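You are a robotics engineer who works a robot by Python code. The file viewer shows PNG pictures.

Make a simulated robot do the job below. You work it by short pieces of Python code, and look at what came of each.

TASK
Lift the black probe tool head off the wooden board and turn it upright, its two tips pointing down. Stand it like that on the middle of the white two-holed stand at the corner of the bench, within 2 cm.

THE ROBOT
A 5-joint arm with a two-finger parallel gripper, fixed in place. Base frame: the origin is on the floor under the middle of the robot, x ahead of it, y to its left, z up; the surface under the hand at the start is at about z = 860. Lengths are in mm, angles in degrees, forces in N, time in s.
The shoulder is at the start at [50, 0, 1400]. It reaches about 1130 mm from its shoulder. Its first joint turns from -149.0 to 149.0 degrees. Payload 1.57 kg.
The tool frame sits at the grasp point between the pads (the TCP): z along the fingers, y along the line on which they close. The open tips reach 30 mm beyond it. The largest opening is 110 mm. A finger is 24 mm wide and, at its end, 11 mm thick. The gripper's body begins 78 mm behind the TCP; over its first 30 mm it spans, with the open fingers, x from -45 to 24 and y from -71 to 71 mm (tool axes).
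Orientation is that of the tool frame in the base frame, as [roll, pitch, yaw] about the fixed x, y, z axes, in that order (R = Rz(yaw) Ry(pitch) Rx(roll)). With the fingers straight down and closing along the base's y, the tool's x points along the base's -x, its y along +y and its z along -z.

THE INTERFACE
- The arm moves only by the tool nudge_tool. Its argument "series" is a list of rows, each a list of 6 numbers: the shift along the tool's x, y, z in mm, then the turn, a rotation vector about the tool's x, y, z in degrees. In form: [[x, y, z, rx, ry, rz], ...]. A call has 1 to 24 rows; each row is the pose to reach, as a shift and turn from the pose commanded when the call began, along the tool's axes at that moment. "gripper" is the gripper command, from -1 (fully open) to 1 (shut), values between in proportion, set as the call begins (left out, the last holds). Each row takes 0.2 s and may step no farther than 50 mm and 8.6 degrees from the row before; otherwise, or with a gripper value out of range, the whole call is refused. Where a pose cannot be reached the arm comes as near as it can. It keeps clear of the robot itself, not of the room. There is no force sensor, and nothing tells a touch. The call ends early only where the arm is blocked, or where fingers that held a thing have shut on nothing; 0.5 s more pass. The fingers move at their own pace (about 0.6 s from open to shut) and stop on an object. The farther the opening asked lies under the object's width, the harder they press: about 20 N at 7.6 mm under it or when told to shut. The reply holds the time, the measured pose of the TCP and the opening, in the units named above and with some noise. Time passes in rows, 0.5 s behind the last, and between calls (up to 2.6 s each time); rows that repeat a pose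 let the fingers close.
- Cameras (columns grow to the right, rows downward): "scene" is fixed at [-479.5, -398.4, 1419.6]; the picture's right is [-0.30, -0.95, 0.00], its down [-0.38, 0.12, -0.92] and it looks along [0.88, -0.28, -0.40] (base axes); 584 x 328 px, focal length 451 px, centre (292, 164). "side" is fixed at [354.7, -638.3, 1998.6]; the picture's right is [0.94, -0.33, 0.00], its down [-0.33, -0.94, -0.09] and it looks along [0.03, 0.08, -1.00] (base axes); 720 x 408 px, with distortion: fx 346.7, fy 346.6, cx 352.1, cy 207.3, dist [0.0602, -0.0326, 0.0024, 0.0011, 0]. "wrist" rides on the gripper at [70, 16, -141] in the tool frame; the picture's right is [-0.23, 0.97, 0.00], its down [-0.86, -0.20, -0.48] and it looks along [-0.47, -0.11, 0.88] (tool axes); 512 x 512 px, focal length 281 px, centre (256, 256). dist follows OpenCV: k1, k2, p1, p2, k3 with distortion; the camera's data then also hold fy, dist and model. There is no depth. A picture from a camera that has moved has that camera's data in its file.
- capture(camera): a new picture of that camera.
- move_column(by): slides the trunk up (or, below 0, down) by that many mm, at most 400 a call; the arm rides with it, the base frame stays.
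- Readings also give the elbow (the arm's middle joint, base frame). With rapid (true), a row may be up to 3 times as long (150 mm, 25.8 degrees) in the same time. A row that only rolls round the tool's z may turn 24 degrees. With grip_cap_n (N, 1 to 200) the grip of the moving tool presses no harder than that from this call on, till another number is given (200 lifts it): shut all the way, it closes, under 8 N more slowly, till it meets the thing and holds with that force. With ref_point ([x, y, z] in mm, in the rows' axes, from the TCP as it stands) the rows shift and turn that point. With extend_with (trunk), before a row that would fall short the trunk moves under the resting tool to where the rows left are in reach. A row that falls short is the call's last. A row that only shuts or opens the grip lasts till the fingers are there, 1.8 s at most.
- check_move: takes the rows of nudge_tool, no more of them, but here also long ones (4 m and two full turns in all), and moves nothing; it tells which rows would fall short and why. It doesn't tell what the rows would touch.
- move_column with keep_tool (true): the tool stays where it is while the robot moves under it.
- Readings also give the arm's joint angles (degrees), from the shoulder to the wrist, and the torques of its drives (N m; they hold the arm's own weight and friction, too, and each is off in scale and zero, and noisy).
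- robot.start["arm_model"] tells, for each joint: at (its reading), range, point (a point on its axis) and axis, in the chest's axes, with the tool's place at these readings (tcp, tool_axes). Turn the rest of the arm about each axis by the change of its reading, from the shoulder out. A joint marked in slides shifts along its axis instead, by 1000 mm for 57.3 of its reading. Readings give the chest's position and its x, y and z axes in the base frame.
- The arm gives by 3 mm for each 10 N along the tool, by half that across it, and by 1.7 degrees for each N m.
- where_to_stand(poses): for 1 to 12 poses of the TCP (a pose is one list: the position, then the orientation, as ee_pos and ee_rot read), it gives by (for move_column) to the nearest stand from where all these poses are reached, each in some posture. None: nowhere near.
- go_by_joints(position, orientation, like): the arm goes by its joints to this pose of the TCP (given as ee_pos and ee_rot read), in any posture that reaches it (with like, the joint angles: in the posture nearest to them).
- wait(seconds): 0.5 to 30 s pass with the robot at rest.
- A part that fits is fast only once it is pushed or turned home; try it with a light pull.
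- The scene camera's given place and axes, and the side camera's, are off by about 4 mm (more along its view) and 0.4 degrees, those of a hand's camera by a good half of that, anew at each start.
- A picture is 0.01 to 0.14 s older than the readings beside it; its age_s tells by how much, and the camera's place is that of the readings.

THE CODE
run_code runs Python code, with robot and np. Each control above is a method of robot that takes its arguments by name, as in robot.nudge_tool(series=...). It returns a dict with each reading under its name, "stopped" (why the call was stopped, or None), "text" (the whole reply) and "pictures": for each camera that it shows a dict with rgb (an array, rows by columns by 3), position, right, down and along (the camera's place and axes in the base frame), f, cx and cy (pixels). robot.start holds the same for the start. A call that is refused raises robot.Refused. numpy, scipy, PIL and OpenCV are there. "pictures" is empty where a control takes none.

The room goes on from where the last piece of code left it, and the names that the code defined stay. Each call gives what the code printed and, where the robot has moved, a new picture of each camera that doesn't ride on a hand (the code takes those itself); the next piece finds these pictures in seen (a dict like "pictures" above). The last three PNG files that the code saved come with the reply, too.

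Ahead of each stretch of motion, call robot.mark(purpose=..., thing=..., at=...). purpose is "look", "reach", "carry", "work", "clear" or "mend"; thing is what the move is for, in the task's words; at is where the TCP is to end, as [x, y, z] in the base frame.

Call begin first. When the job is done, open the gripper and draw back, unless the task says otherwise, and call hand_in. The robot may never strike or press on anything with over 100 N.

Request:
begin()

```text
The code runs in /workdir/runs/start0.
time_s: 0.0
ee_pos: [768.2, -275.7, 1162.5]
ee_rot: [179.9, -0.1, -179.9]
gripper_width: 110.0
joint angles: [21.0, 0.0, 0.0, 14.3, 0.0, -90.0, -21.0]
joint torques: [0.25, -0.09, -0.03, 0.0, 0.01, -0.01, 0.01]
elbow: [675.2, -239.6, 1401.2]
trunk travel left (down, up): [-895.0, 75.0]
chest position: [-0.0, -0.0, 1399.7]
chest axes: [[1.0, -0.0002, -0.0001], [0.0002, 1.0, 0.0], [0.0001, 0.0, 1.0]]
at 0 s; pictures: scene, side
```

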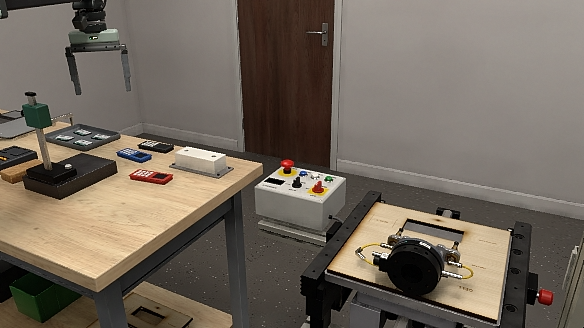

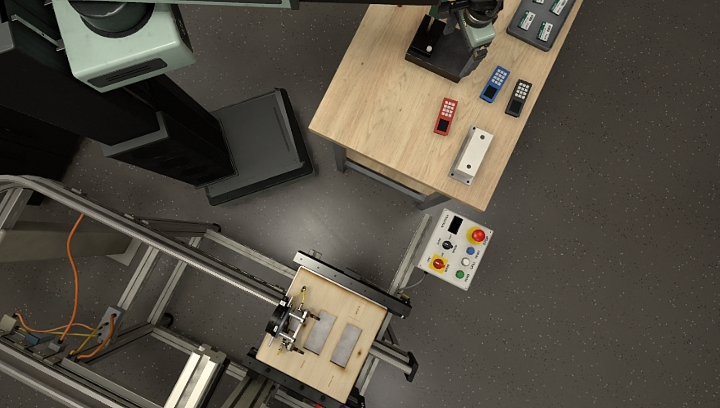

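```python
from PIL import Image
import cv2, json
print({k:v for k,v in robot.start.items() if k!='pictures'})
P=robot.start['pictures']
for k,p in P.items(): print(k,{a:b for a,b in p.items() if a!='rgb'})
def crop(p,box,s,name):
    im=Image.fromarray(p['rgb'] if isinstance(p,dict) else p).crop(box)
    im=im.resize((im.width*s,im.height*s),Image.BICUBIC); im.save(name)
crop(P['scene'],(340,190,520,328),6,'a.png')
crop(P['side'],(245,255,405,408),6,'b.png')
w=robot.capture(camera='wrist')
print({a:b for a,b in w['pictures']['wrist'].items() if a!='rgb'})
crop(w['pictures']['wrist'],(0,0,512,512),2,'c.png')
```

```text
{'stopped': None, 'text': 'time_s: 0.0\nee_pos: [768.2, -275.7, 1162.5]\nee_rot: [179.9, -0.1, -179.9]\ngripper_width: 110.0\njoint angles: [21.0, 0.0, 0.0, 14.3, 0.0, -90.0, -21.0]\njoint torques: [0.25, -0.09, -0.03, 0.0, 0.01, -0.01, 0.01]\nelbow: [675.2, -239.6, 1401.2]\ntrunk travel left (down, up): [-895.0, 75.0]\nchest position: [-0.0, -0.0, 1399.7]\nchest axes: [[1.0, -0.0002, -0.0001], [0.0002, 1.0, 0.0], [0.0001, 0.0, 1.0]]', 'time_s': 0.0, 'ee_pos': [768.2, -275.7, 1162.5], 'ee_rot': [179.9, -0.1, -179.9], 'gripper_width': 110.0, 'joint angles': [21.0, 0.0, 0.0, 14.3, 0.0, -90.0, -21.0], 'joint torques': [0.25, -0.09, -0.03, 0.0, 0.01, -0.01, 0.01], 'elbow': [675.2, -239.6, 1401.2], 'trunk travel left (down, up)': [-895.0, 75.0], 'chest position': [-0.0, -0.0, 1399.7], 'chest axes': [[1.0, -0.0002, -0.0001], [0.0002, 1.0, 0.0], [0.0001, 0.0, 1.0]], 'arm_model': {'at': [20.98, 0.01, 0.0, 14.31, 0.0, -90.0, -20.97], 'range': [[-147.0, 147.0], [0.0, 0.0], [0.0, 0.0], [0.0, 22.0], [-164.0, 164.0], [-115.0, 115.0], [-172.0, 172.0]], 'point': [[49.9, 0.0, -109.8], [49.9, 0.0, 0.2], [423.4, -143.2, 0.2], [675.2, -239.8, 0.2], [675.2, -239.8, 0.2], [768.6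, -275.6, 0.2], [768.6, -275.6, -64.8]], 'axis': [[0.0001, 0.0, -1.0], [0.0, 0.0, 0.0], [0.0, 0.0, 0.0], [0.9337, -0.3581, 0.0001], [0.9337, -0.3581, 0.0001], [-0.3581, -0.9337, 0.0], [0.0, 0.0, -1.0]], 'slides': [False, False, False, True, False, False, False], 'tcp': [768.6, -275.6, -237.8], 'tool_axes': [[-1.0, 0.0003, 0.0], [0.0002, 1.0, 0.0], [0.0, 0.0, -1.0]]}}
scene {'position': array([-479.5, -398.4, 1419.6]), 'right': array([-0.3003, -0.9538,  0.    ]), 'down': array([-0.3774,  0.1188, -0.9184]), 'along': array([ 0.876 , -0.2758, -0.3956]), 'f': 450.6, 'cx': 292.0, 'cy': 164.0, 'age_s': 0.079}
wrist {'position': array([ 698.6, -258.8, 1303.6]), 'right': array([2.259e-01, 9.741e-01, 3.000e-04]), 'down': array([ 0.8548, -0.1984,  0.4796]), 'along': array([ 0.4672, -0.1081, -0.8775]), 'f': 281.3, 'cx': 256.0, 'cy': 256.0, 'age_s': 0.027}
side {'position': array([ 354.7, -638.3, 1998.6]), 'right': array([ 0.9449, -0.3274,  0.    ]), 'down': array([-0.3262, -0.9413, -0.0871]), 'along': array([ 0.0285,  0.0823, -0.9962]), 'f': 346.7, 'cx': 352.1, 'cy': 207.3, 'fy': 346.6, 'dist': array([ 0.0602, -0.0326,  0.0024,  0.0011,  0.    ]), 'model': 'radial', 'age_s': 0.05}
{'position': array([ 698.6, -258.8, 1303.6]), 'right': array([2.259e-01, 9.741e-01, 3.000e-04]), 'down': array([ 0.8548, -0.1984,  0.4796]), 'along': array([ 0.4672, -0.1081, -0.8775]), 'f': 281.3, 'cx': 256.0, 'cy': 256.0, 'age_s': 0.027}
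at 0 s; pictures: a.png, b.png, c.png
```

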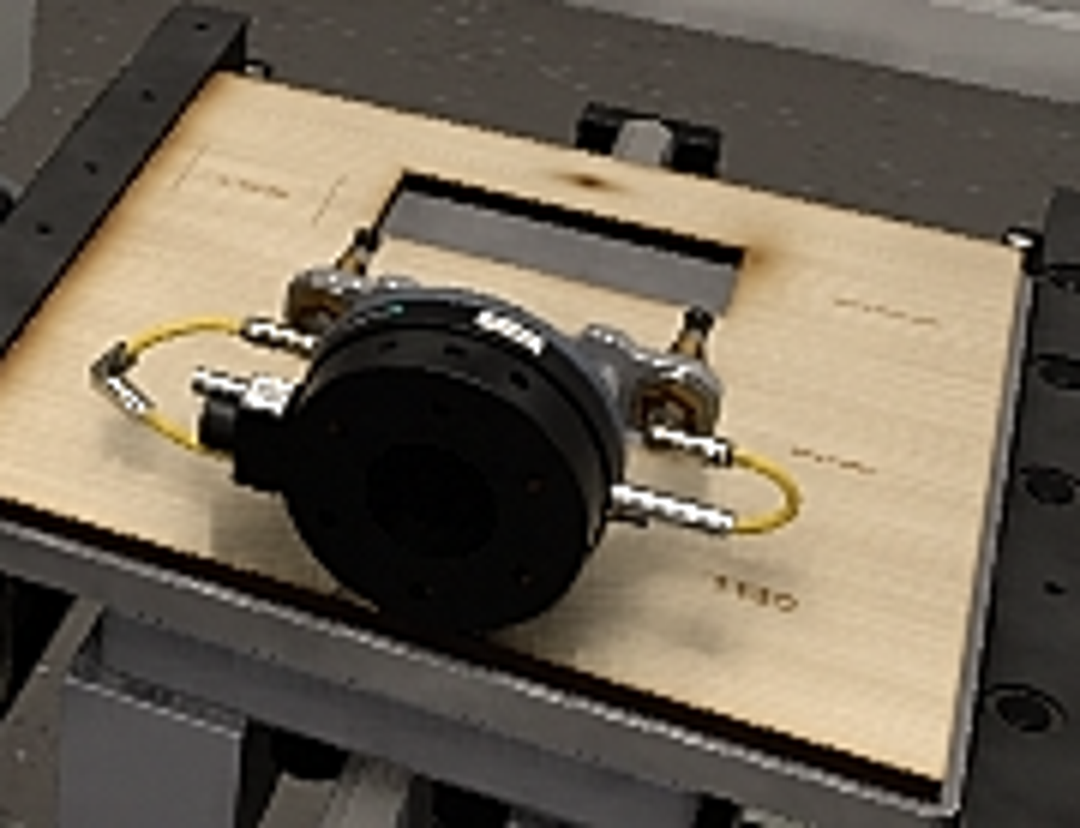

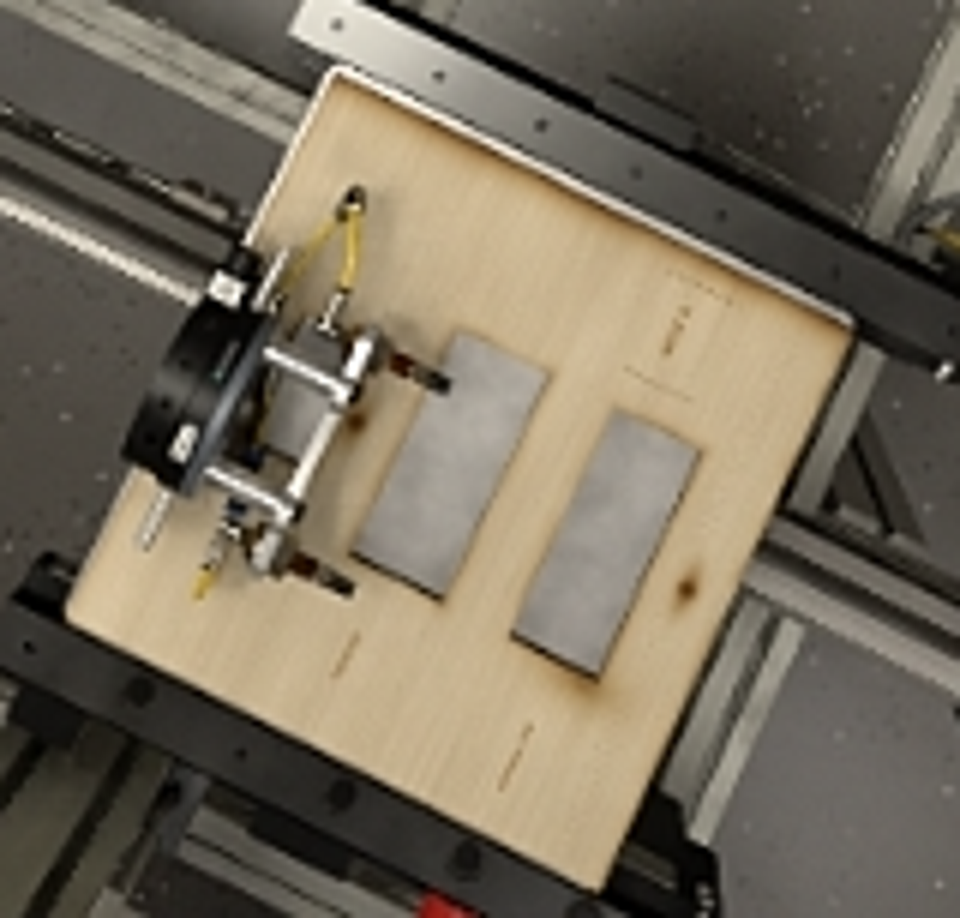

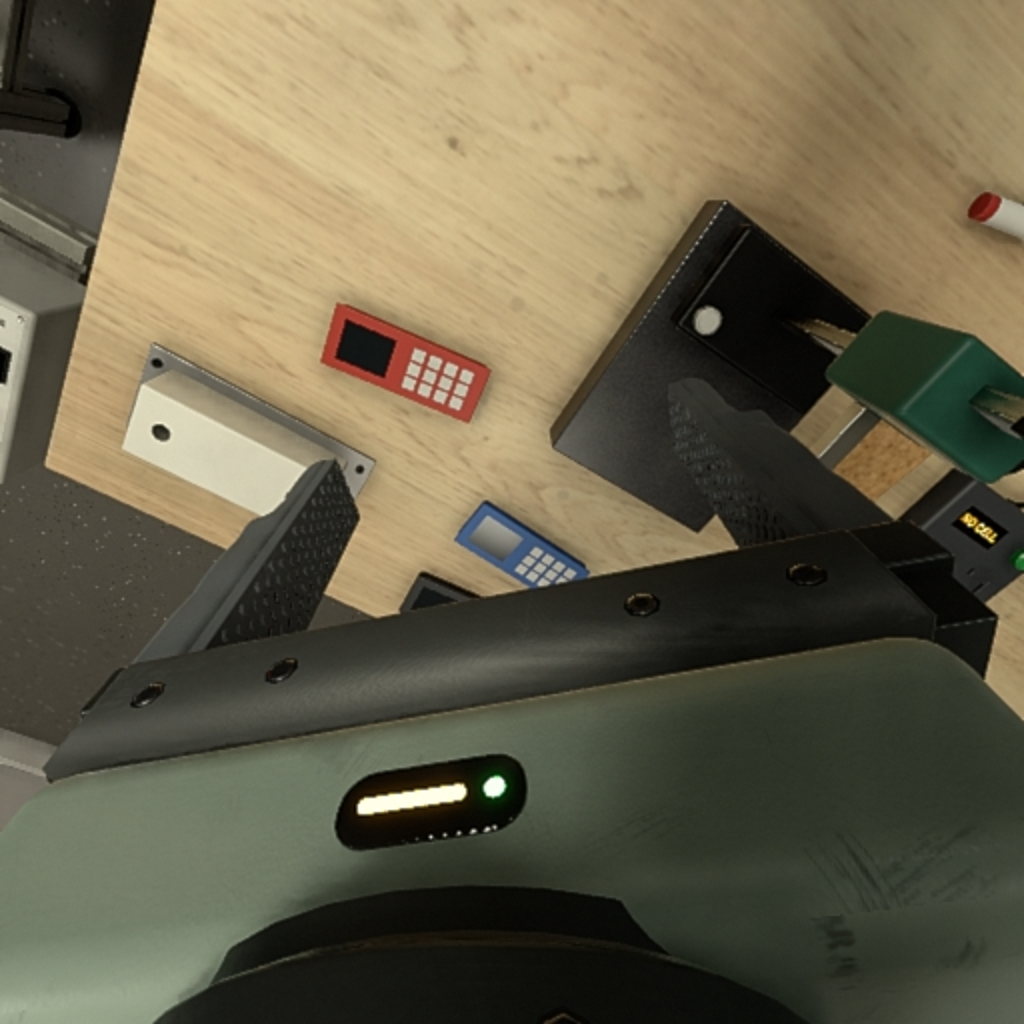

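```python
def cap(c,n=6):
    ps=[robot.capture(camera=c)['pictures'][c] for _ in range(n)]
    p=dict(ps[0]); p['rgb']=np.mean([q['rgb'].astype(float) for q in ps],0).round().astype(np.uint8)
    for k in ['position','right','down','along']: p[k]=np.mean([q[k] for q in ps],0)
    return p
S0=cap('scene');D0=cap('side');W0=cap('wrist')
def ray(p,u,v):
    if 'dist' in p:
        K=np.array([[p['f'],0,p['cx']],[0,p['fy'],p['cy']],[0,0,1]])
        x,y=cv2.undistortPoints(np.array([[[u,v]]],float),K,np.array(p['dist']))[0,0]
    else: x,y=(u-p['cx'])/p['f'],(v-p['cy'])/p['f']
    d=p['along']+x*p['right']+y*p['down']
    return np.array(p['position']),d/np.linalg.norm(d)
def proj(p,X):
    d=np.array(X,float)-p['position']; c=np.array([d@p['right'],d@p['down'],d@p['along']])
    if 'dist' in p:
        K=np.array([[p['f'],0,p['cx']],[0,p['fy'],p['cy']],[0,0,1]])
        return cv2.projectPoints(c[None],np.zeros(3),np.zeros(3),K,np.array(p['dist']))[0][0,0]
    return np.array([p['cx']+p['f']*c[0]/c[2],p['cy']+p['f']*c[1]/c[2]])
def tri(*obs):
    A=np.zeros((3,3));b=np.zeros(3);rs=[ray(*o) for o in obs]
    for o,d in rs:
        M=np.eye(3)-np.outer(d,d);A+=M;b+=M@o
    X=np.linalg.solve(A,b)
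    return X.round(1),[round(float(np.linalg.norm(np.cross(X-o,d))),1) for o,d in rs]
def onz(p,u,v,z):
    o,d=ray(p,u,v); return (o+d*(z-o[2])/d[2]).round(1)
crop(S0,(150,130,270,200),8,'a.png')
crop(D0,(420,110,520,220),8,'b.png')
crop(D0,(0,0,720,408),2,'c.png')
print(robot.capture(camera='side')['text'])
```

```text
taken
at 0 s; pictures: a.png, b.png, c.png
```

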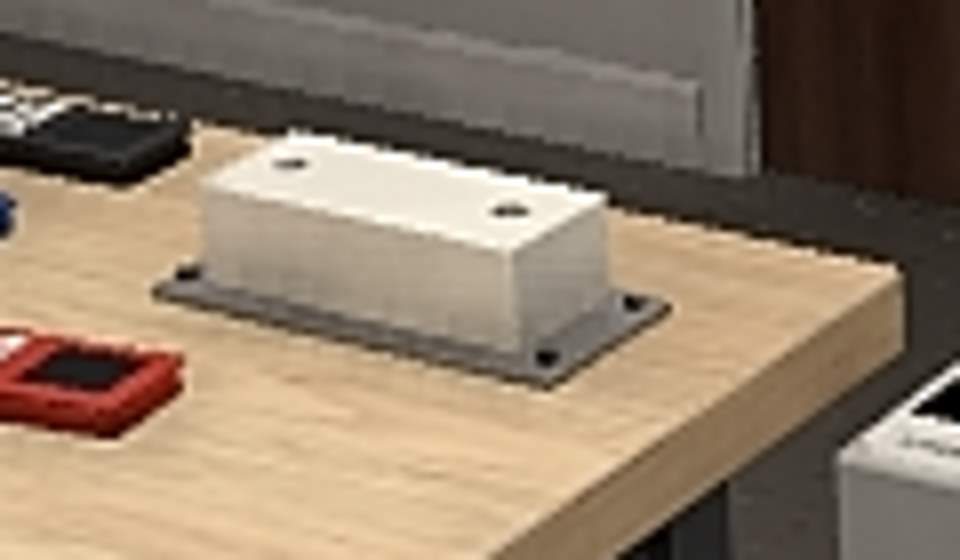

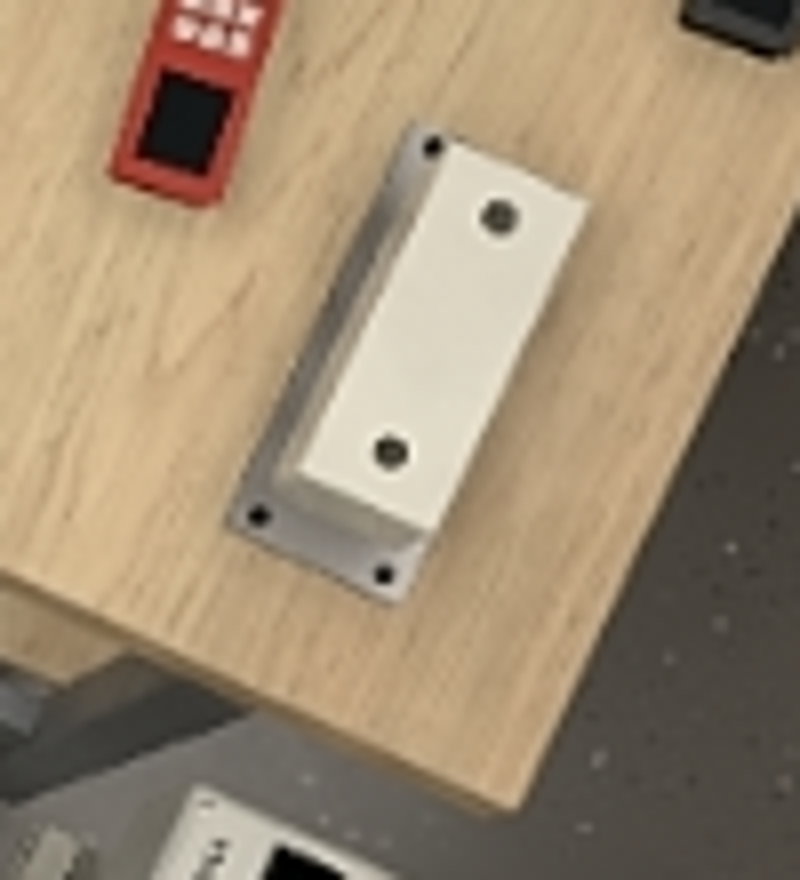

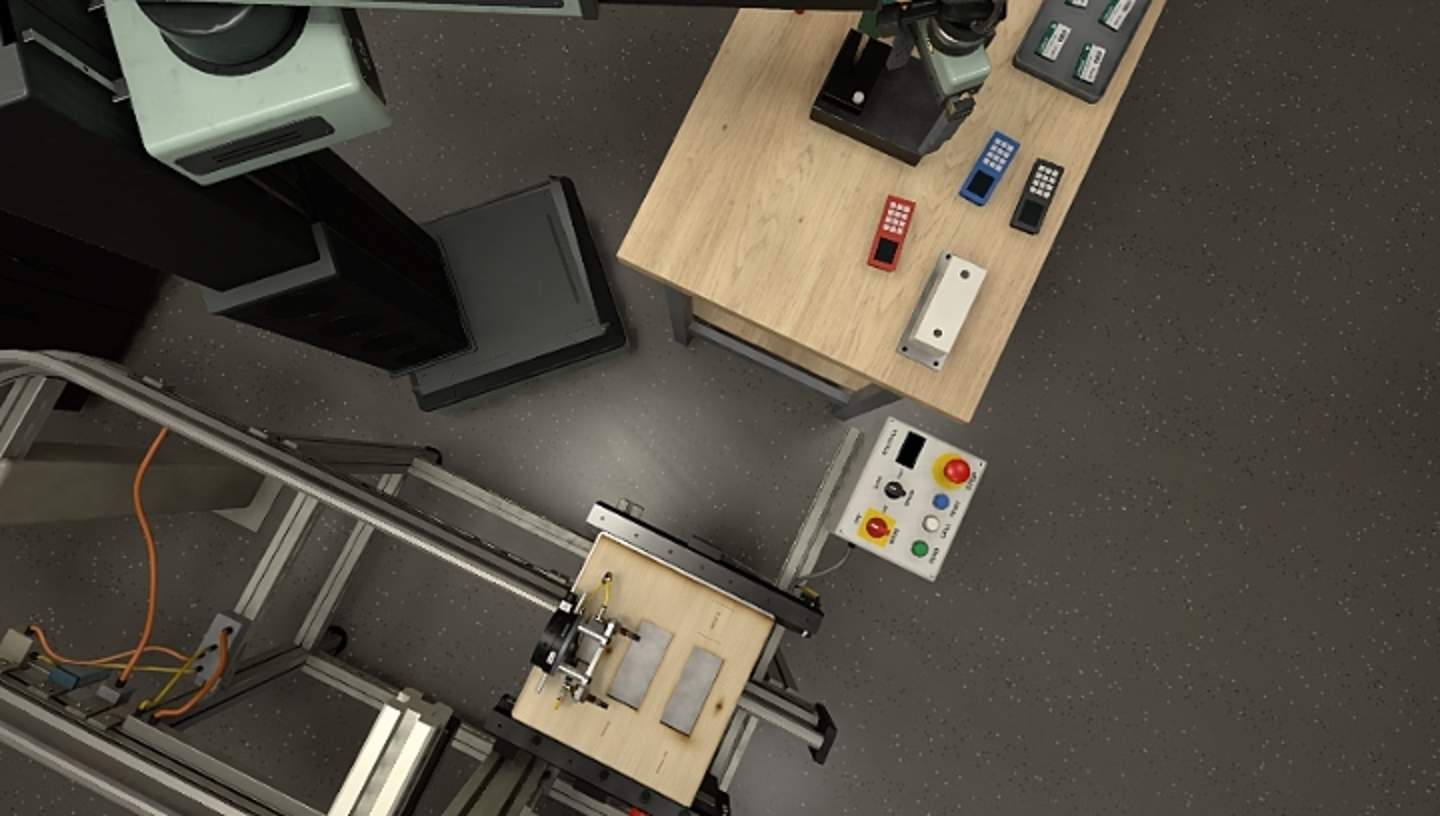

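```python
s=lambda X,Y:(S0,150+X/8,130+Y/8)
d=lambda X,Y:(D0,420+X/8,110+Y/8)
w=lambda X,Y:(W0,X/2,Y/2)
print('hole1',tri(s(290,163),d(499,217)))
print('hole2',tri(s(510,210),d(391,452)),tri(s(510,210),d(391,452),w(161,432)))
print('screw',tri(s(188,273),d(432,146),w(360,468)),tri(s(546,357),d(259,516),w(157,363)),tri(s(632,303),d(384,574)))
print('topcorn',tri(s(203,184),d(450,142)),tri(s(510,250),d(298,471),w(141,385)),tri(s(608,197),d(436,531),w(122,448)),tri(s(295,132),d(588,204)))
print('bench corner',tri(s(900,268),d(520,808),w(46,465)))
s2=lambda X,Y:(S0,340+X/6,190+Y/6)
d2=lambda X,Y:(D0,245+X/6,255+Y/6)
print('tipL',tri(s2(368,236),d2(450,386)),'tipR',tri(s2(700,316),d2(353,591)))
print('board',tri(s2(218,72),d2(850,328)),tri(s2(1025,250),d2(598,890)),tri(s2(943,785),d2(68,612)))
print('slot',tri(s2(405,173),d2(703,447)),tri(s2(747,248),d2(598,682)))
print('label',tri(s2(510,332),d2(184,442)))
print('yel',tri(s2(108,368),d2(352,200)),tri(s2(797,500),d2(200,597)))
crop(S0,(350,220,480,305),9,'a.png')
crop(D0,(258,280,328,362),12,'b.png')
g=dict(S0); g['rgb']=(255*(S0['rgb']/255.)**0.45).astype(np.uint8)
crop(g,(350,220,480,305),9,'c.png')
```

```text
hole1 (array([ 850.1, -473.6,  909.5]), [1.9, 1.9])
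hole2 (array([ 777. , -547.8,  909.3]), [1.4, 1.4]) (array([ 781.7, -547.7,  906.4]), [2.2, 3.4, 2.9])
screw (array([ 858.4, -430. ,  864.9]), [3.3, 3.6, 2.8]) (array([ 738.3, -551.8,  864.3]), [2.1, 3.9, 3.2]) (array([ 772.7, -590.7,  867.5]), [1.3, 1.3])
topcorn (array([ 843.2, -439.4,  907.8]), [2.9, 2.9]) (array([ 745.6, -542.9,  905.6]), [1.6, 4.1, 3.6]) (array([ 787.1, -584.3,  905.1]), [3.3, 3.7, 2.7]) (array([ 885.4, -479.5,  908.6]), [1.2, 1.2])
bench corner (array([ 798.1, -699.6,  855.3]), [3.7, 3.4, 3.0])
tipL (array([ 187.1, -833.4,  948.7]), [1.2, 1.2]) tipR (array([ 112.9, -907.9,  949.4]), [0.9, 0.9])
board (array([ 382.3, -882.4,  902.3]), [1.8, 1.8]) (array([  172.5, -1094.1,   903.1]), [1.9, 1.9]) (array([ -37.3, -882.8,  899.6]), [1.5, 1.5])
slot (array([ 291.4, -913.9,  900.3]), [2.0, 2.0]) (array([  204.5, -1001.9,   902.4]), [1.2, 1.2])
label (array([  69.3, -807.2,  991.3]), [0.1, 0.1])
yel (array([ 167.1, -733.4,  930.8]), [0.5, 0.5]) (array([  38.8, -888.9,  936.9]), [0.9, 0.9])
at 0 s; pictures: a.png, b.png, c.png
```

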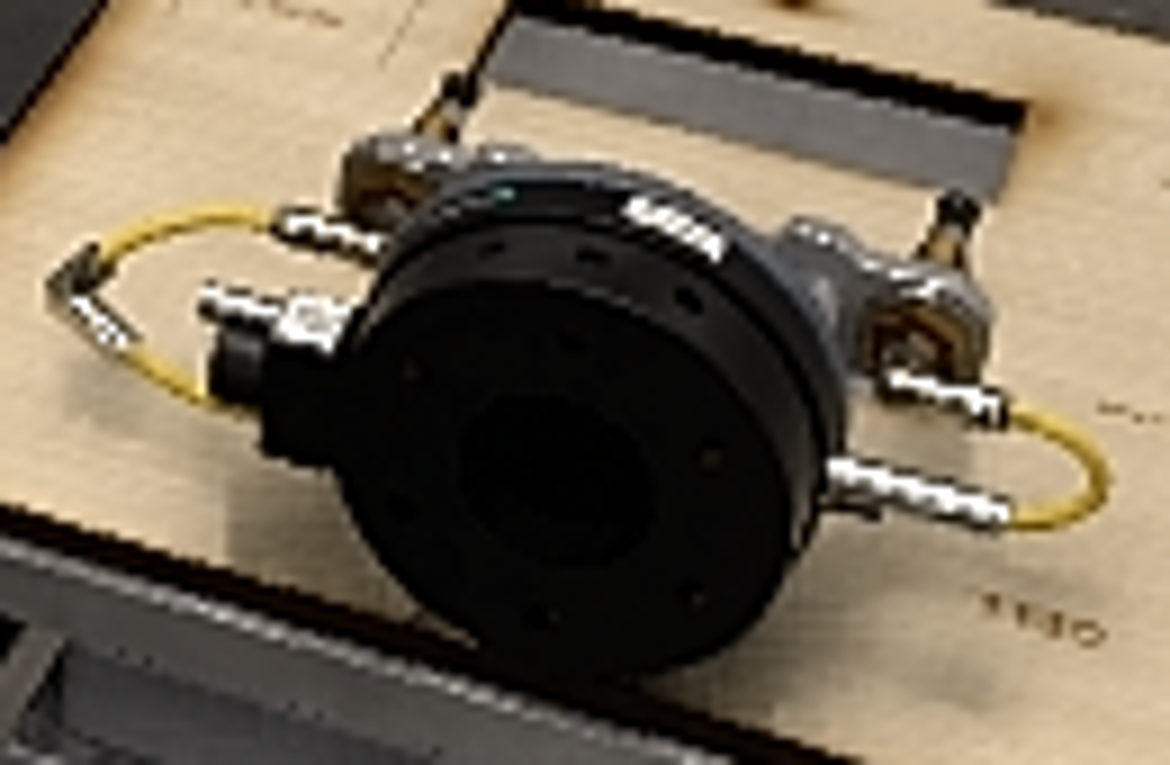

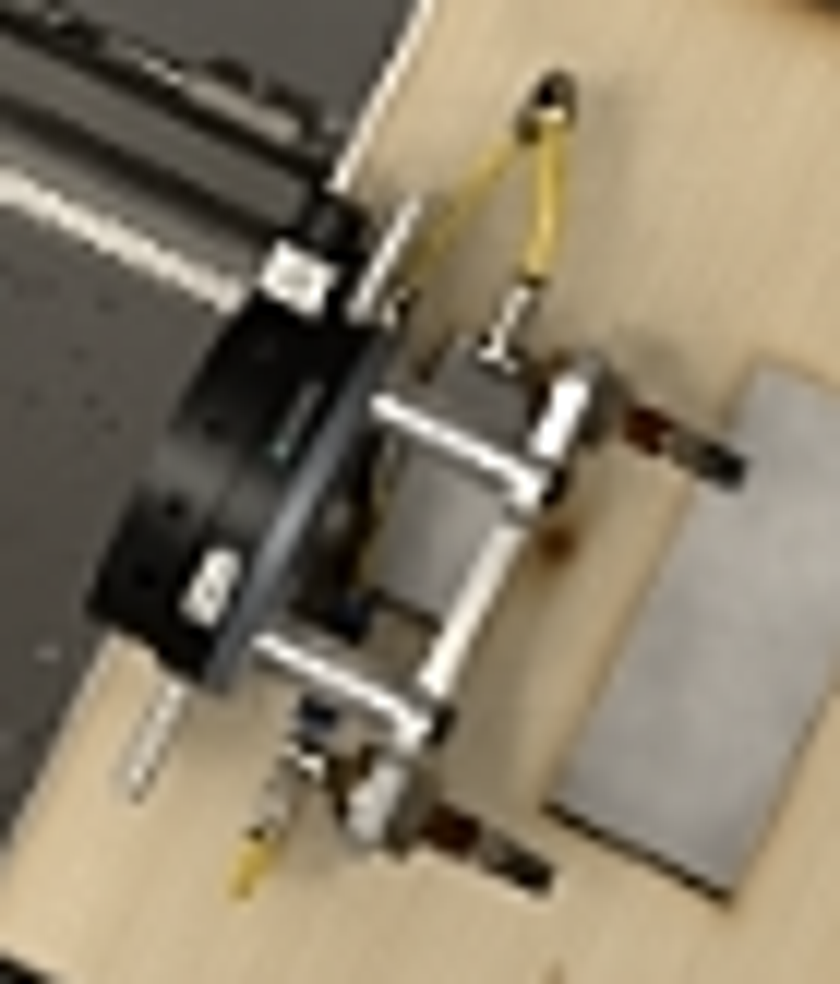

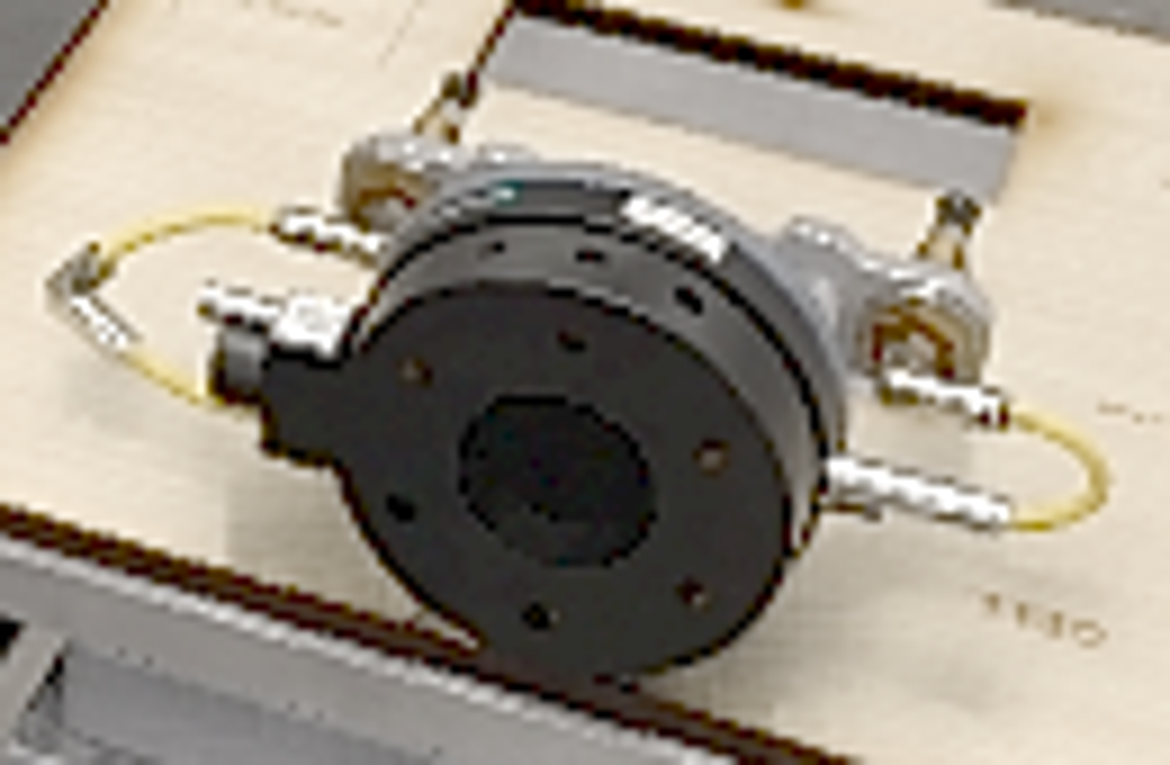

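```python
from scipy.spatial.transform import Rotation as Rot
s3=lambda X,Y:(S0,350+X/9,220+Y/9)
d3=lambda X,Y:(D0,258+X/12,280+Y/12)
A=np.array([1,-1,0])/2**.5; L=np.array([1,1,0])/2**.5; Z=np.array([0,0,1.])
def al(X): X=np.array(X,float); return np.array([X@A,X@L,X[2]]).round(1)
def onplane(p,u,v,n,c):
    o,dd=ray(p,u,v); return o+dd*(c-o@n)/(dd@n)
for n,o in dict(tipL=(s3(460,85),d3(742,474)),tipR=(s3(960,205),d3(550,880)),label=(s3(675,228),d3(212,585)),teal=(s3(503,192),d3(281,447)),boxlab=(s3(315,322),d3(298,276)),
   postL=(s3(505,155),d3(535,488)),postR=(s3(815,232),d3(420,725)),fitR=(s3(1005,512),d3(135,795)),fitL=(s3(203,300),d3(415,203)),h1=(s3(688,297),d3(146,578)),h2=(s3(592,257),d3(176,507)),h3=(s3(493,247),d3(214,430))).items():
    X,e=tri(*o); print(n,X,al(X),e)
for n,o in dict(back_top=d3(148,482),seam=d3(222,515),front=d3(262,535),plate=d3(285,548)).items(): print(n,al(onz(*o,995)))
# obstacles
print('press top',tri((S0,30,94),(W0,1015/2,425/2)))
print('press base corner',tri((D0,918/2,160/2),(W0,553/2,443/2)))
print('bench near corner',onz(D0,617/2,256/2,858))
crop(S0,(0,0,584,328),2,'a.png')
```

```text
tipL [ 186.7 -833.3  948.8] [ 721.2 -457.2  948.8] [0.7, 0.7]
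tipR [ 112.9 -907.7  949.2] [ 721.7 -562.   949.2] [1.1, 1.1]
label [  69.3 -807.3  991.3] [ 619.8 -521.8  991.3] [0.1, 0.1]
teal [  92.9 -784.1  989. ] [ 620.1 -488.8  989. ] [0.7, 0.7]
boxlab [ 101.7 -751.3  960.3] [ 603.2 -459.3  960.3] [0.6, 0.6]
postL [ 141.  -816.8  961.9] [ 677.3 -477.9  961.9] [0.0, 0.0]
postR [  97.5 -860.4  961.7] [ 677.3 -539.5  961.7] [0.9, 0.9]
fitR [  24.7 -855.   947.6] [ 622.  -587.1  947.6] [0.1, 0.1]
fitL [ 131.5 -744.6  947.4] [ 619.5 -433.5  947.4] [0.6, 0.6]
h1 [  54.1 -801.2  987. ] [ 604.8 -528.3  987. ] [0.3, 0.3]
h2 [  66.5 -787.9  990.5] [ 604.2 -510.1  990.5] [0.1, 0.1]
h3 [  79.1 -774.8  987.3] [ 603.8 -491.9  987.3] [0.0, 0.0]
back_top [ 596.2 -506.6  995. ]
seam [ 615.  -505.9  995. ]
front [ 625.5 -505.9  995. ]
plate [ 631.7 -506.1  995. ]
press top (array([ 801.6, -102. , 1124.1]), [5.4, 5.4])
press base corner (array([ 861.6, -263.8,  887.5]), [5.1, 5.1])
bench near corner [ 336.5 -243.   858. ]
at 0 s; pictures: a.png
```

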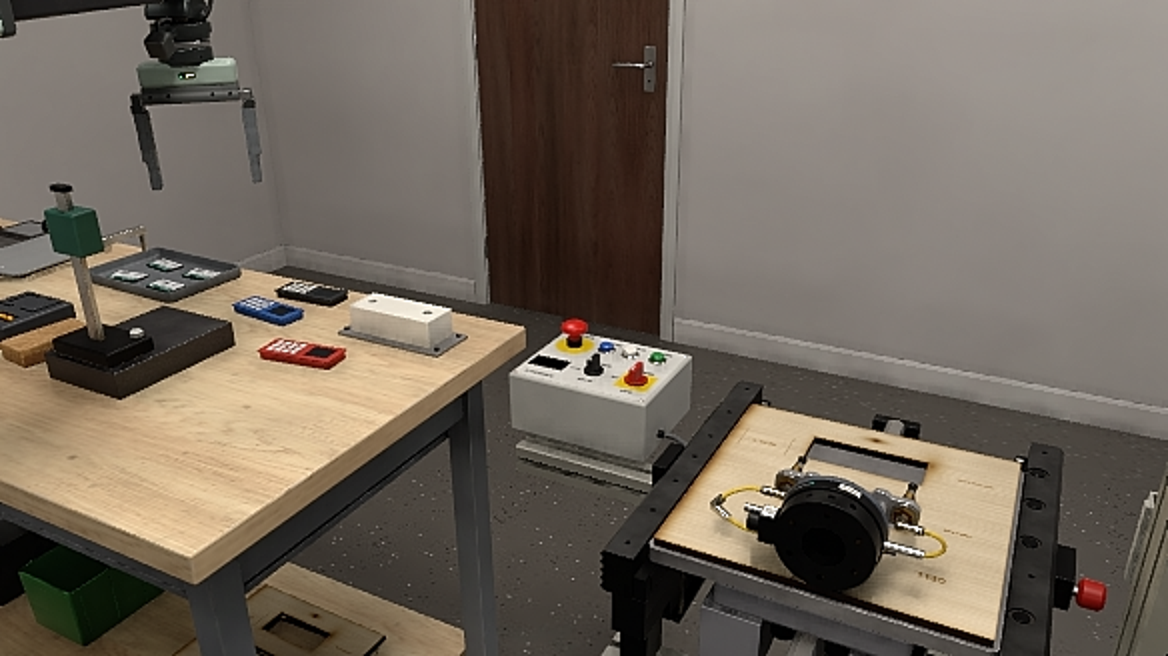

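```python
def frame(y,z):
    y=np.array(y,float);z=np.array(z,float);z/=np.linalg.norm(z);y=y-z*(y@z);y/=np.linalg.norm(y)
    return np.column_stack([np.cross(y,z),y,z])
rpy=lambda R:Rot.from_matrix(R).as_euler('xyz',degrees=True).round(2).tolist()
RM=lambda e:Rot.from_euler('xyz',e,degrees=True).as_matrix()
fr=lambda a,l,z:a*A+l*L+z*Z
Rg=frame(A,-Z); Rp=frame(-Z,A)
pg=fr(614,-509.6,980); C=np.array([816.,-510.7,907]); pp=C-32*A+Z*70
print(pg,rpy(Rg),pp,rpy(Rp))
for ps in ([[*pg,*rpy(Rg)]],[[*pp,*rpy(Rp)]],[[*pg,*rpy(Rg)],[*(pg+60*Z),*rpy(Rg)]]):
    print(robot.where_to_stand(poses=[[float(x) for x in p] for p in ps])['text'])
def rows(p0,R0,poses):
    return [[*map(float,R0.T@(p-p0)),*map(float,Rot.from_matrix(R0.T@R).as_rotvec(degrees=True))] for p,R in poses]
p0=np.array([768.4,-275.6,1162.2]);R0=RM([180,0,180])
for dz in (20,40,60,100,180):
    print(dz,robot.check_move(series=[[0,0,dz,0,0,0]])['text'])
```

```text
[  73.82194796 -794.50517934  980.        ] [180.0, 0.0, 45.0] [ 793.372583 -488.072583  977.      ] [-90.0, 0.0, -135.0]
by: None
by: None
by: None
20 would fall short: row 1 (row 1: the arm can't take that pose from this posture; short by 20.0 mm and 0.0 degrees; no clear posture reaches the last pose from here; with extend_with the robot looks for a place from which the rows are in reach)
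40 would fall short: row 1 (row 1: the arm can't take that pose from this posture; short by 40.0 mm and 0.0 degrees; no clear posture reaches the last pose from here; with extend_with the robot looks for a place from which the rows are in reach)
60 would fall short: row 1 (row 1: the arm can't take that pose from this posture; short by 60.0 mm and 0.0 degrees; no clear posture reaches the last pose from here; with extend_with the robot looks for a place from which the rows are in reach)
100 would fall short: row 1 (row 1: the arm can't take that pose from this posture; short by 100.0 mm and 0.0 degrees; the last pose is in reach with the trunk moved by -100.0 mm; with extend_with the robot looks for a place from which the rows are in reach)
180 would fall short: row 1 (row 1: the arm can't take that pose from this posture; short by 180.0 mm and 0.0 degrees; no clear posture reaches the last pose from here; with extend_with the robot looks for a place from which the rows are in reach)
at 0 s; pictures: scene, side
```

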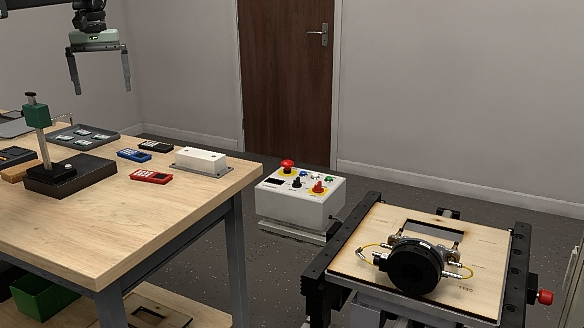

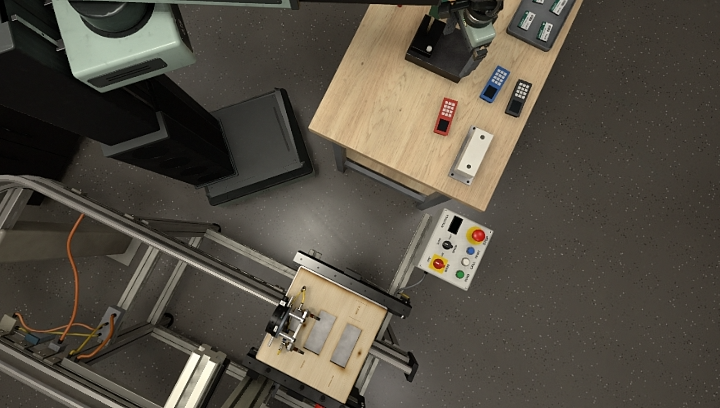

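```python
from scipy.optimize import least_squares
M=robot.start['arm_model']
def fk(q,h):
    p=np.array(M['tcp'],float);R=np.array(M['tool_axes'],float).T
    for i in range(6,-1,-1):
        ax=np.array(M['axis'][i],float)
        if not ax.any(): continue
        ax/=np.linalg.norm(ax); dq=q[i]-M['at'][i]
        if M['slides'][i]: p=p+ax*dq*1000/57.3
        else:
            Q=Rot.from_rotvec(ax*np.radians(dq)).as_matrix();c=np.array(M['point'][i]);p=c+Q@(p-c);R=Q@R
    return p+np.array([0,0,h]),Rot.from_matrix(R).as_matrix()
def ik(p,R,q0,h0=1400):
    idx=[0,3,4,5,6]
    def f(x):
        q=np.zeros(7);q[idx]=x[:5];a,B=fk(q,x[5]);return np.r_[a-p,5*Rot.from_matrix(B@R.T).as_rotvec(degrees=True)]
    r=least_squares(f,np.r_[np.array(q0,float)[idx],h0]);q=np.zeros(7);q[idx]=r.x[:5];return q,r.x[5]
q0=np.array(M['at']);H=1399.8
print(fk(q0,H))
qg,hg=ik(pg,Rg,[88,0,0,15,0,-90,47]);print(qg,hg)
for g in ([29,0,0,8,90,16,0],[29,0,0,8,-90,-16,0]):
    print(ik(pp,Rp,g))
def ease(n,ramp=0.25):
    t=np.linspace(0,1,2001);v=np.minimum(1,np.minimum(t,1-t)/ramp);v=np.sin(v*np.pi/2);sv=np.cumsum(v);sv/=sv[-1]
    return np.interp(np.arange(1,n+1)/n,t,sv)
pa,Ra=fk(q0,H)
ser=rows(pa,Ra,[fk(q0+(qg-q0)*u,H) for u in ease(24,0.25)])
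print(np.linalg.norm(np.diff(np.array(ser)[:,:3],axis=0),axis=1).max())
print(robot.check_move(series=ser)['text'])
```

```text
(array([ 768.6, -275.6, 1162. ]), array([[-9.99999969e-01,  2.49999992e-04,  0.00000000e+00],
       [ 2.49999992e-04,  9.99999969e-01,  0.00000000e+00],
       [ 0.00000000e+00,  0.00000000e+00, -1.00000000e+00]]))
[ 8.82744611e+01  0.00000000e+00  0.00000000e+00  1.57496506e+01
 -3.67525970e-03 -8.99948226e+01  4.67212150e+01] 1217.8693125184143
(array([ 29.07173185,   0.        ,   0.        ,   7.91343723,
        90.0181488 ,  15.93078611, 179.9792535 ]), np.float64(976.7850063401773))
(array([ 2.90699913e+01,  0.00000000e+00,  0.00000000e+00,  7.91343706e+00,
       -8.99818529e+01, -1.59210676e+01, -2.07447145e-02]), np.float64(976.8251713303322))
47.21664469926883
every row is in reach
at 0 s; pictures: scene, side
```

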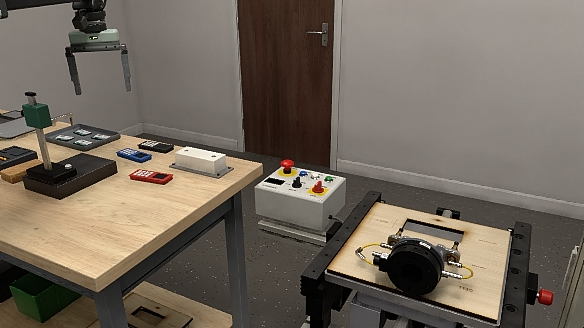

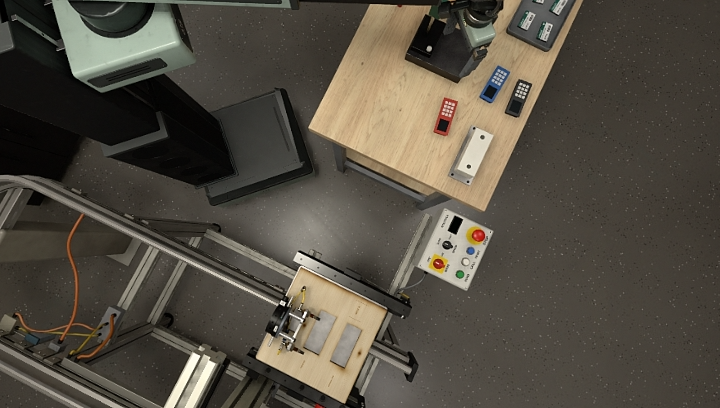

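```python
robot.mark(purpose='reach',thing='black probe tool head',at=[float(x) for x in pg])
r=robot.nudge_tool(series=ser,gripper=-0.09);print(r['text'])
W1=cap('wrist');S1=cap('scene');D1=cap('side')
crop(W1,(0,0,512,512),2,'a.png')
```

```text
time_s: 5.3
ee_pos: [72.6, -795.5, 1162.4]
ee_rot: [-179.9, 0.0, 45.0]
gripper_width: 60.2
joint angles: [88.3, 0.0, 0.0, 15.8, -0.1, -90.0, 46.9]
joint torques: [0.78, -0.07, -0.02, 0.28, 0.06, -0.06, -0.01]
elbow: [73.2, -695.8, 1401.0]
joints allow a turn about the tool's z of: [120.0, -210.0]
trunk travel left (down, up): [-895.0, 75.0]
chest position: [-0.1, 0.1, 1399.7]
chest axes: [[1.0, -0.0002, 0.0001], [0.0002, 1.0, -0.0001], [-0.0001, 0.0001, 1.0]]
at 5 s; pictures: scene, side, a.png
```

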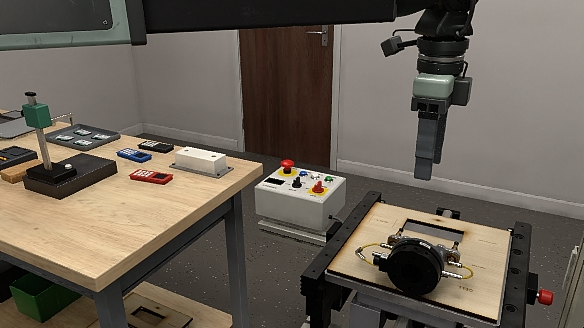

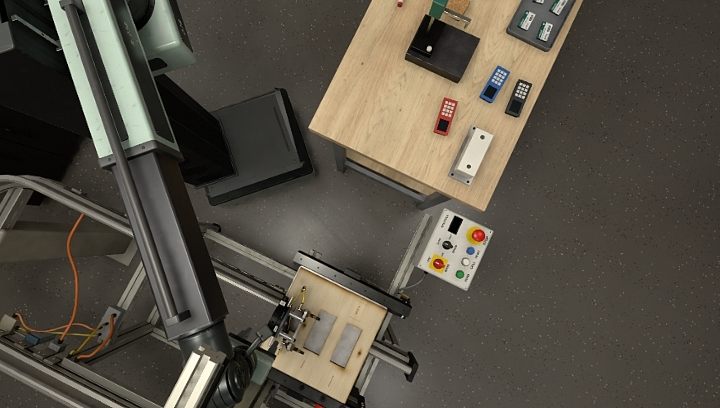

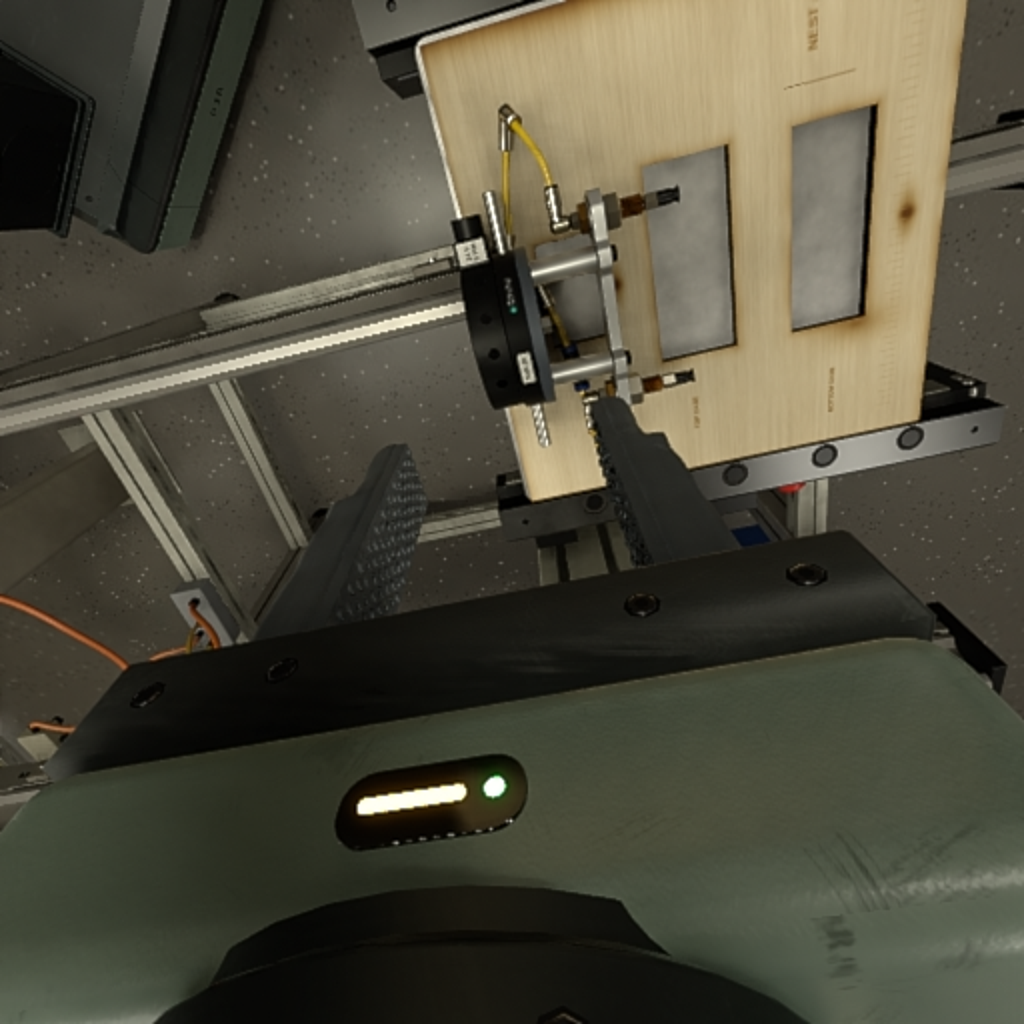

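```python
r=robot.move_column(by=-115);print(r['text'])
W2=cap('wrist');S2=cap('scene');D2=cap('side')
crop(W2,(0,0,512,512),2,'a.png')
crop(W2,(200,70,400,290),5,'b.png')
crop(W1,(210,40,360,240),6,'c.png')
```

```text
time_s: 7.1
ee_pos: [73.1, -795.2, 1046.1]
ee_rot: [-179.9, -0.1, 45.1]
gripper_width: 60.2
joint angles: [88.3, 0.0, 0.0, 15.8, -0.1, -90.1, 46.8]
joint torques: [-0.33, -0.08, -0.05, 0.22, 0.05, 0.0, 0.01]
elbow: [67.3, -696.5, 1285.3]
trunk travel left (down, up): [-780.0, 190.0]
chest position: [-0.4, 0.0, 1284.0]
chest axes: [[1.0, -0.0001, 0.0001], [0.0001, 1.0, 0.0], [-0.0001, 0.0, 1.0]]
at 7 s; pictures: scene, side, a.png, b.png, c.png
```

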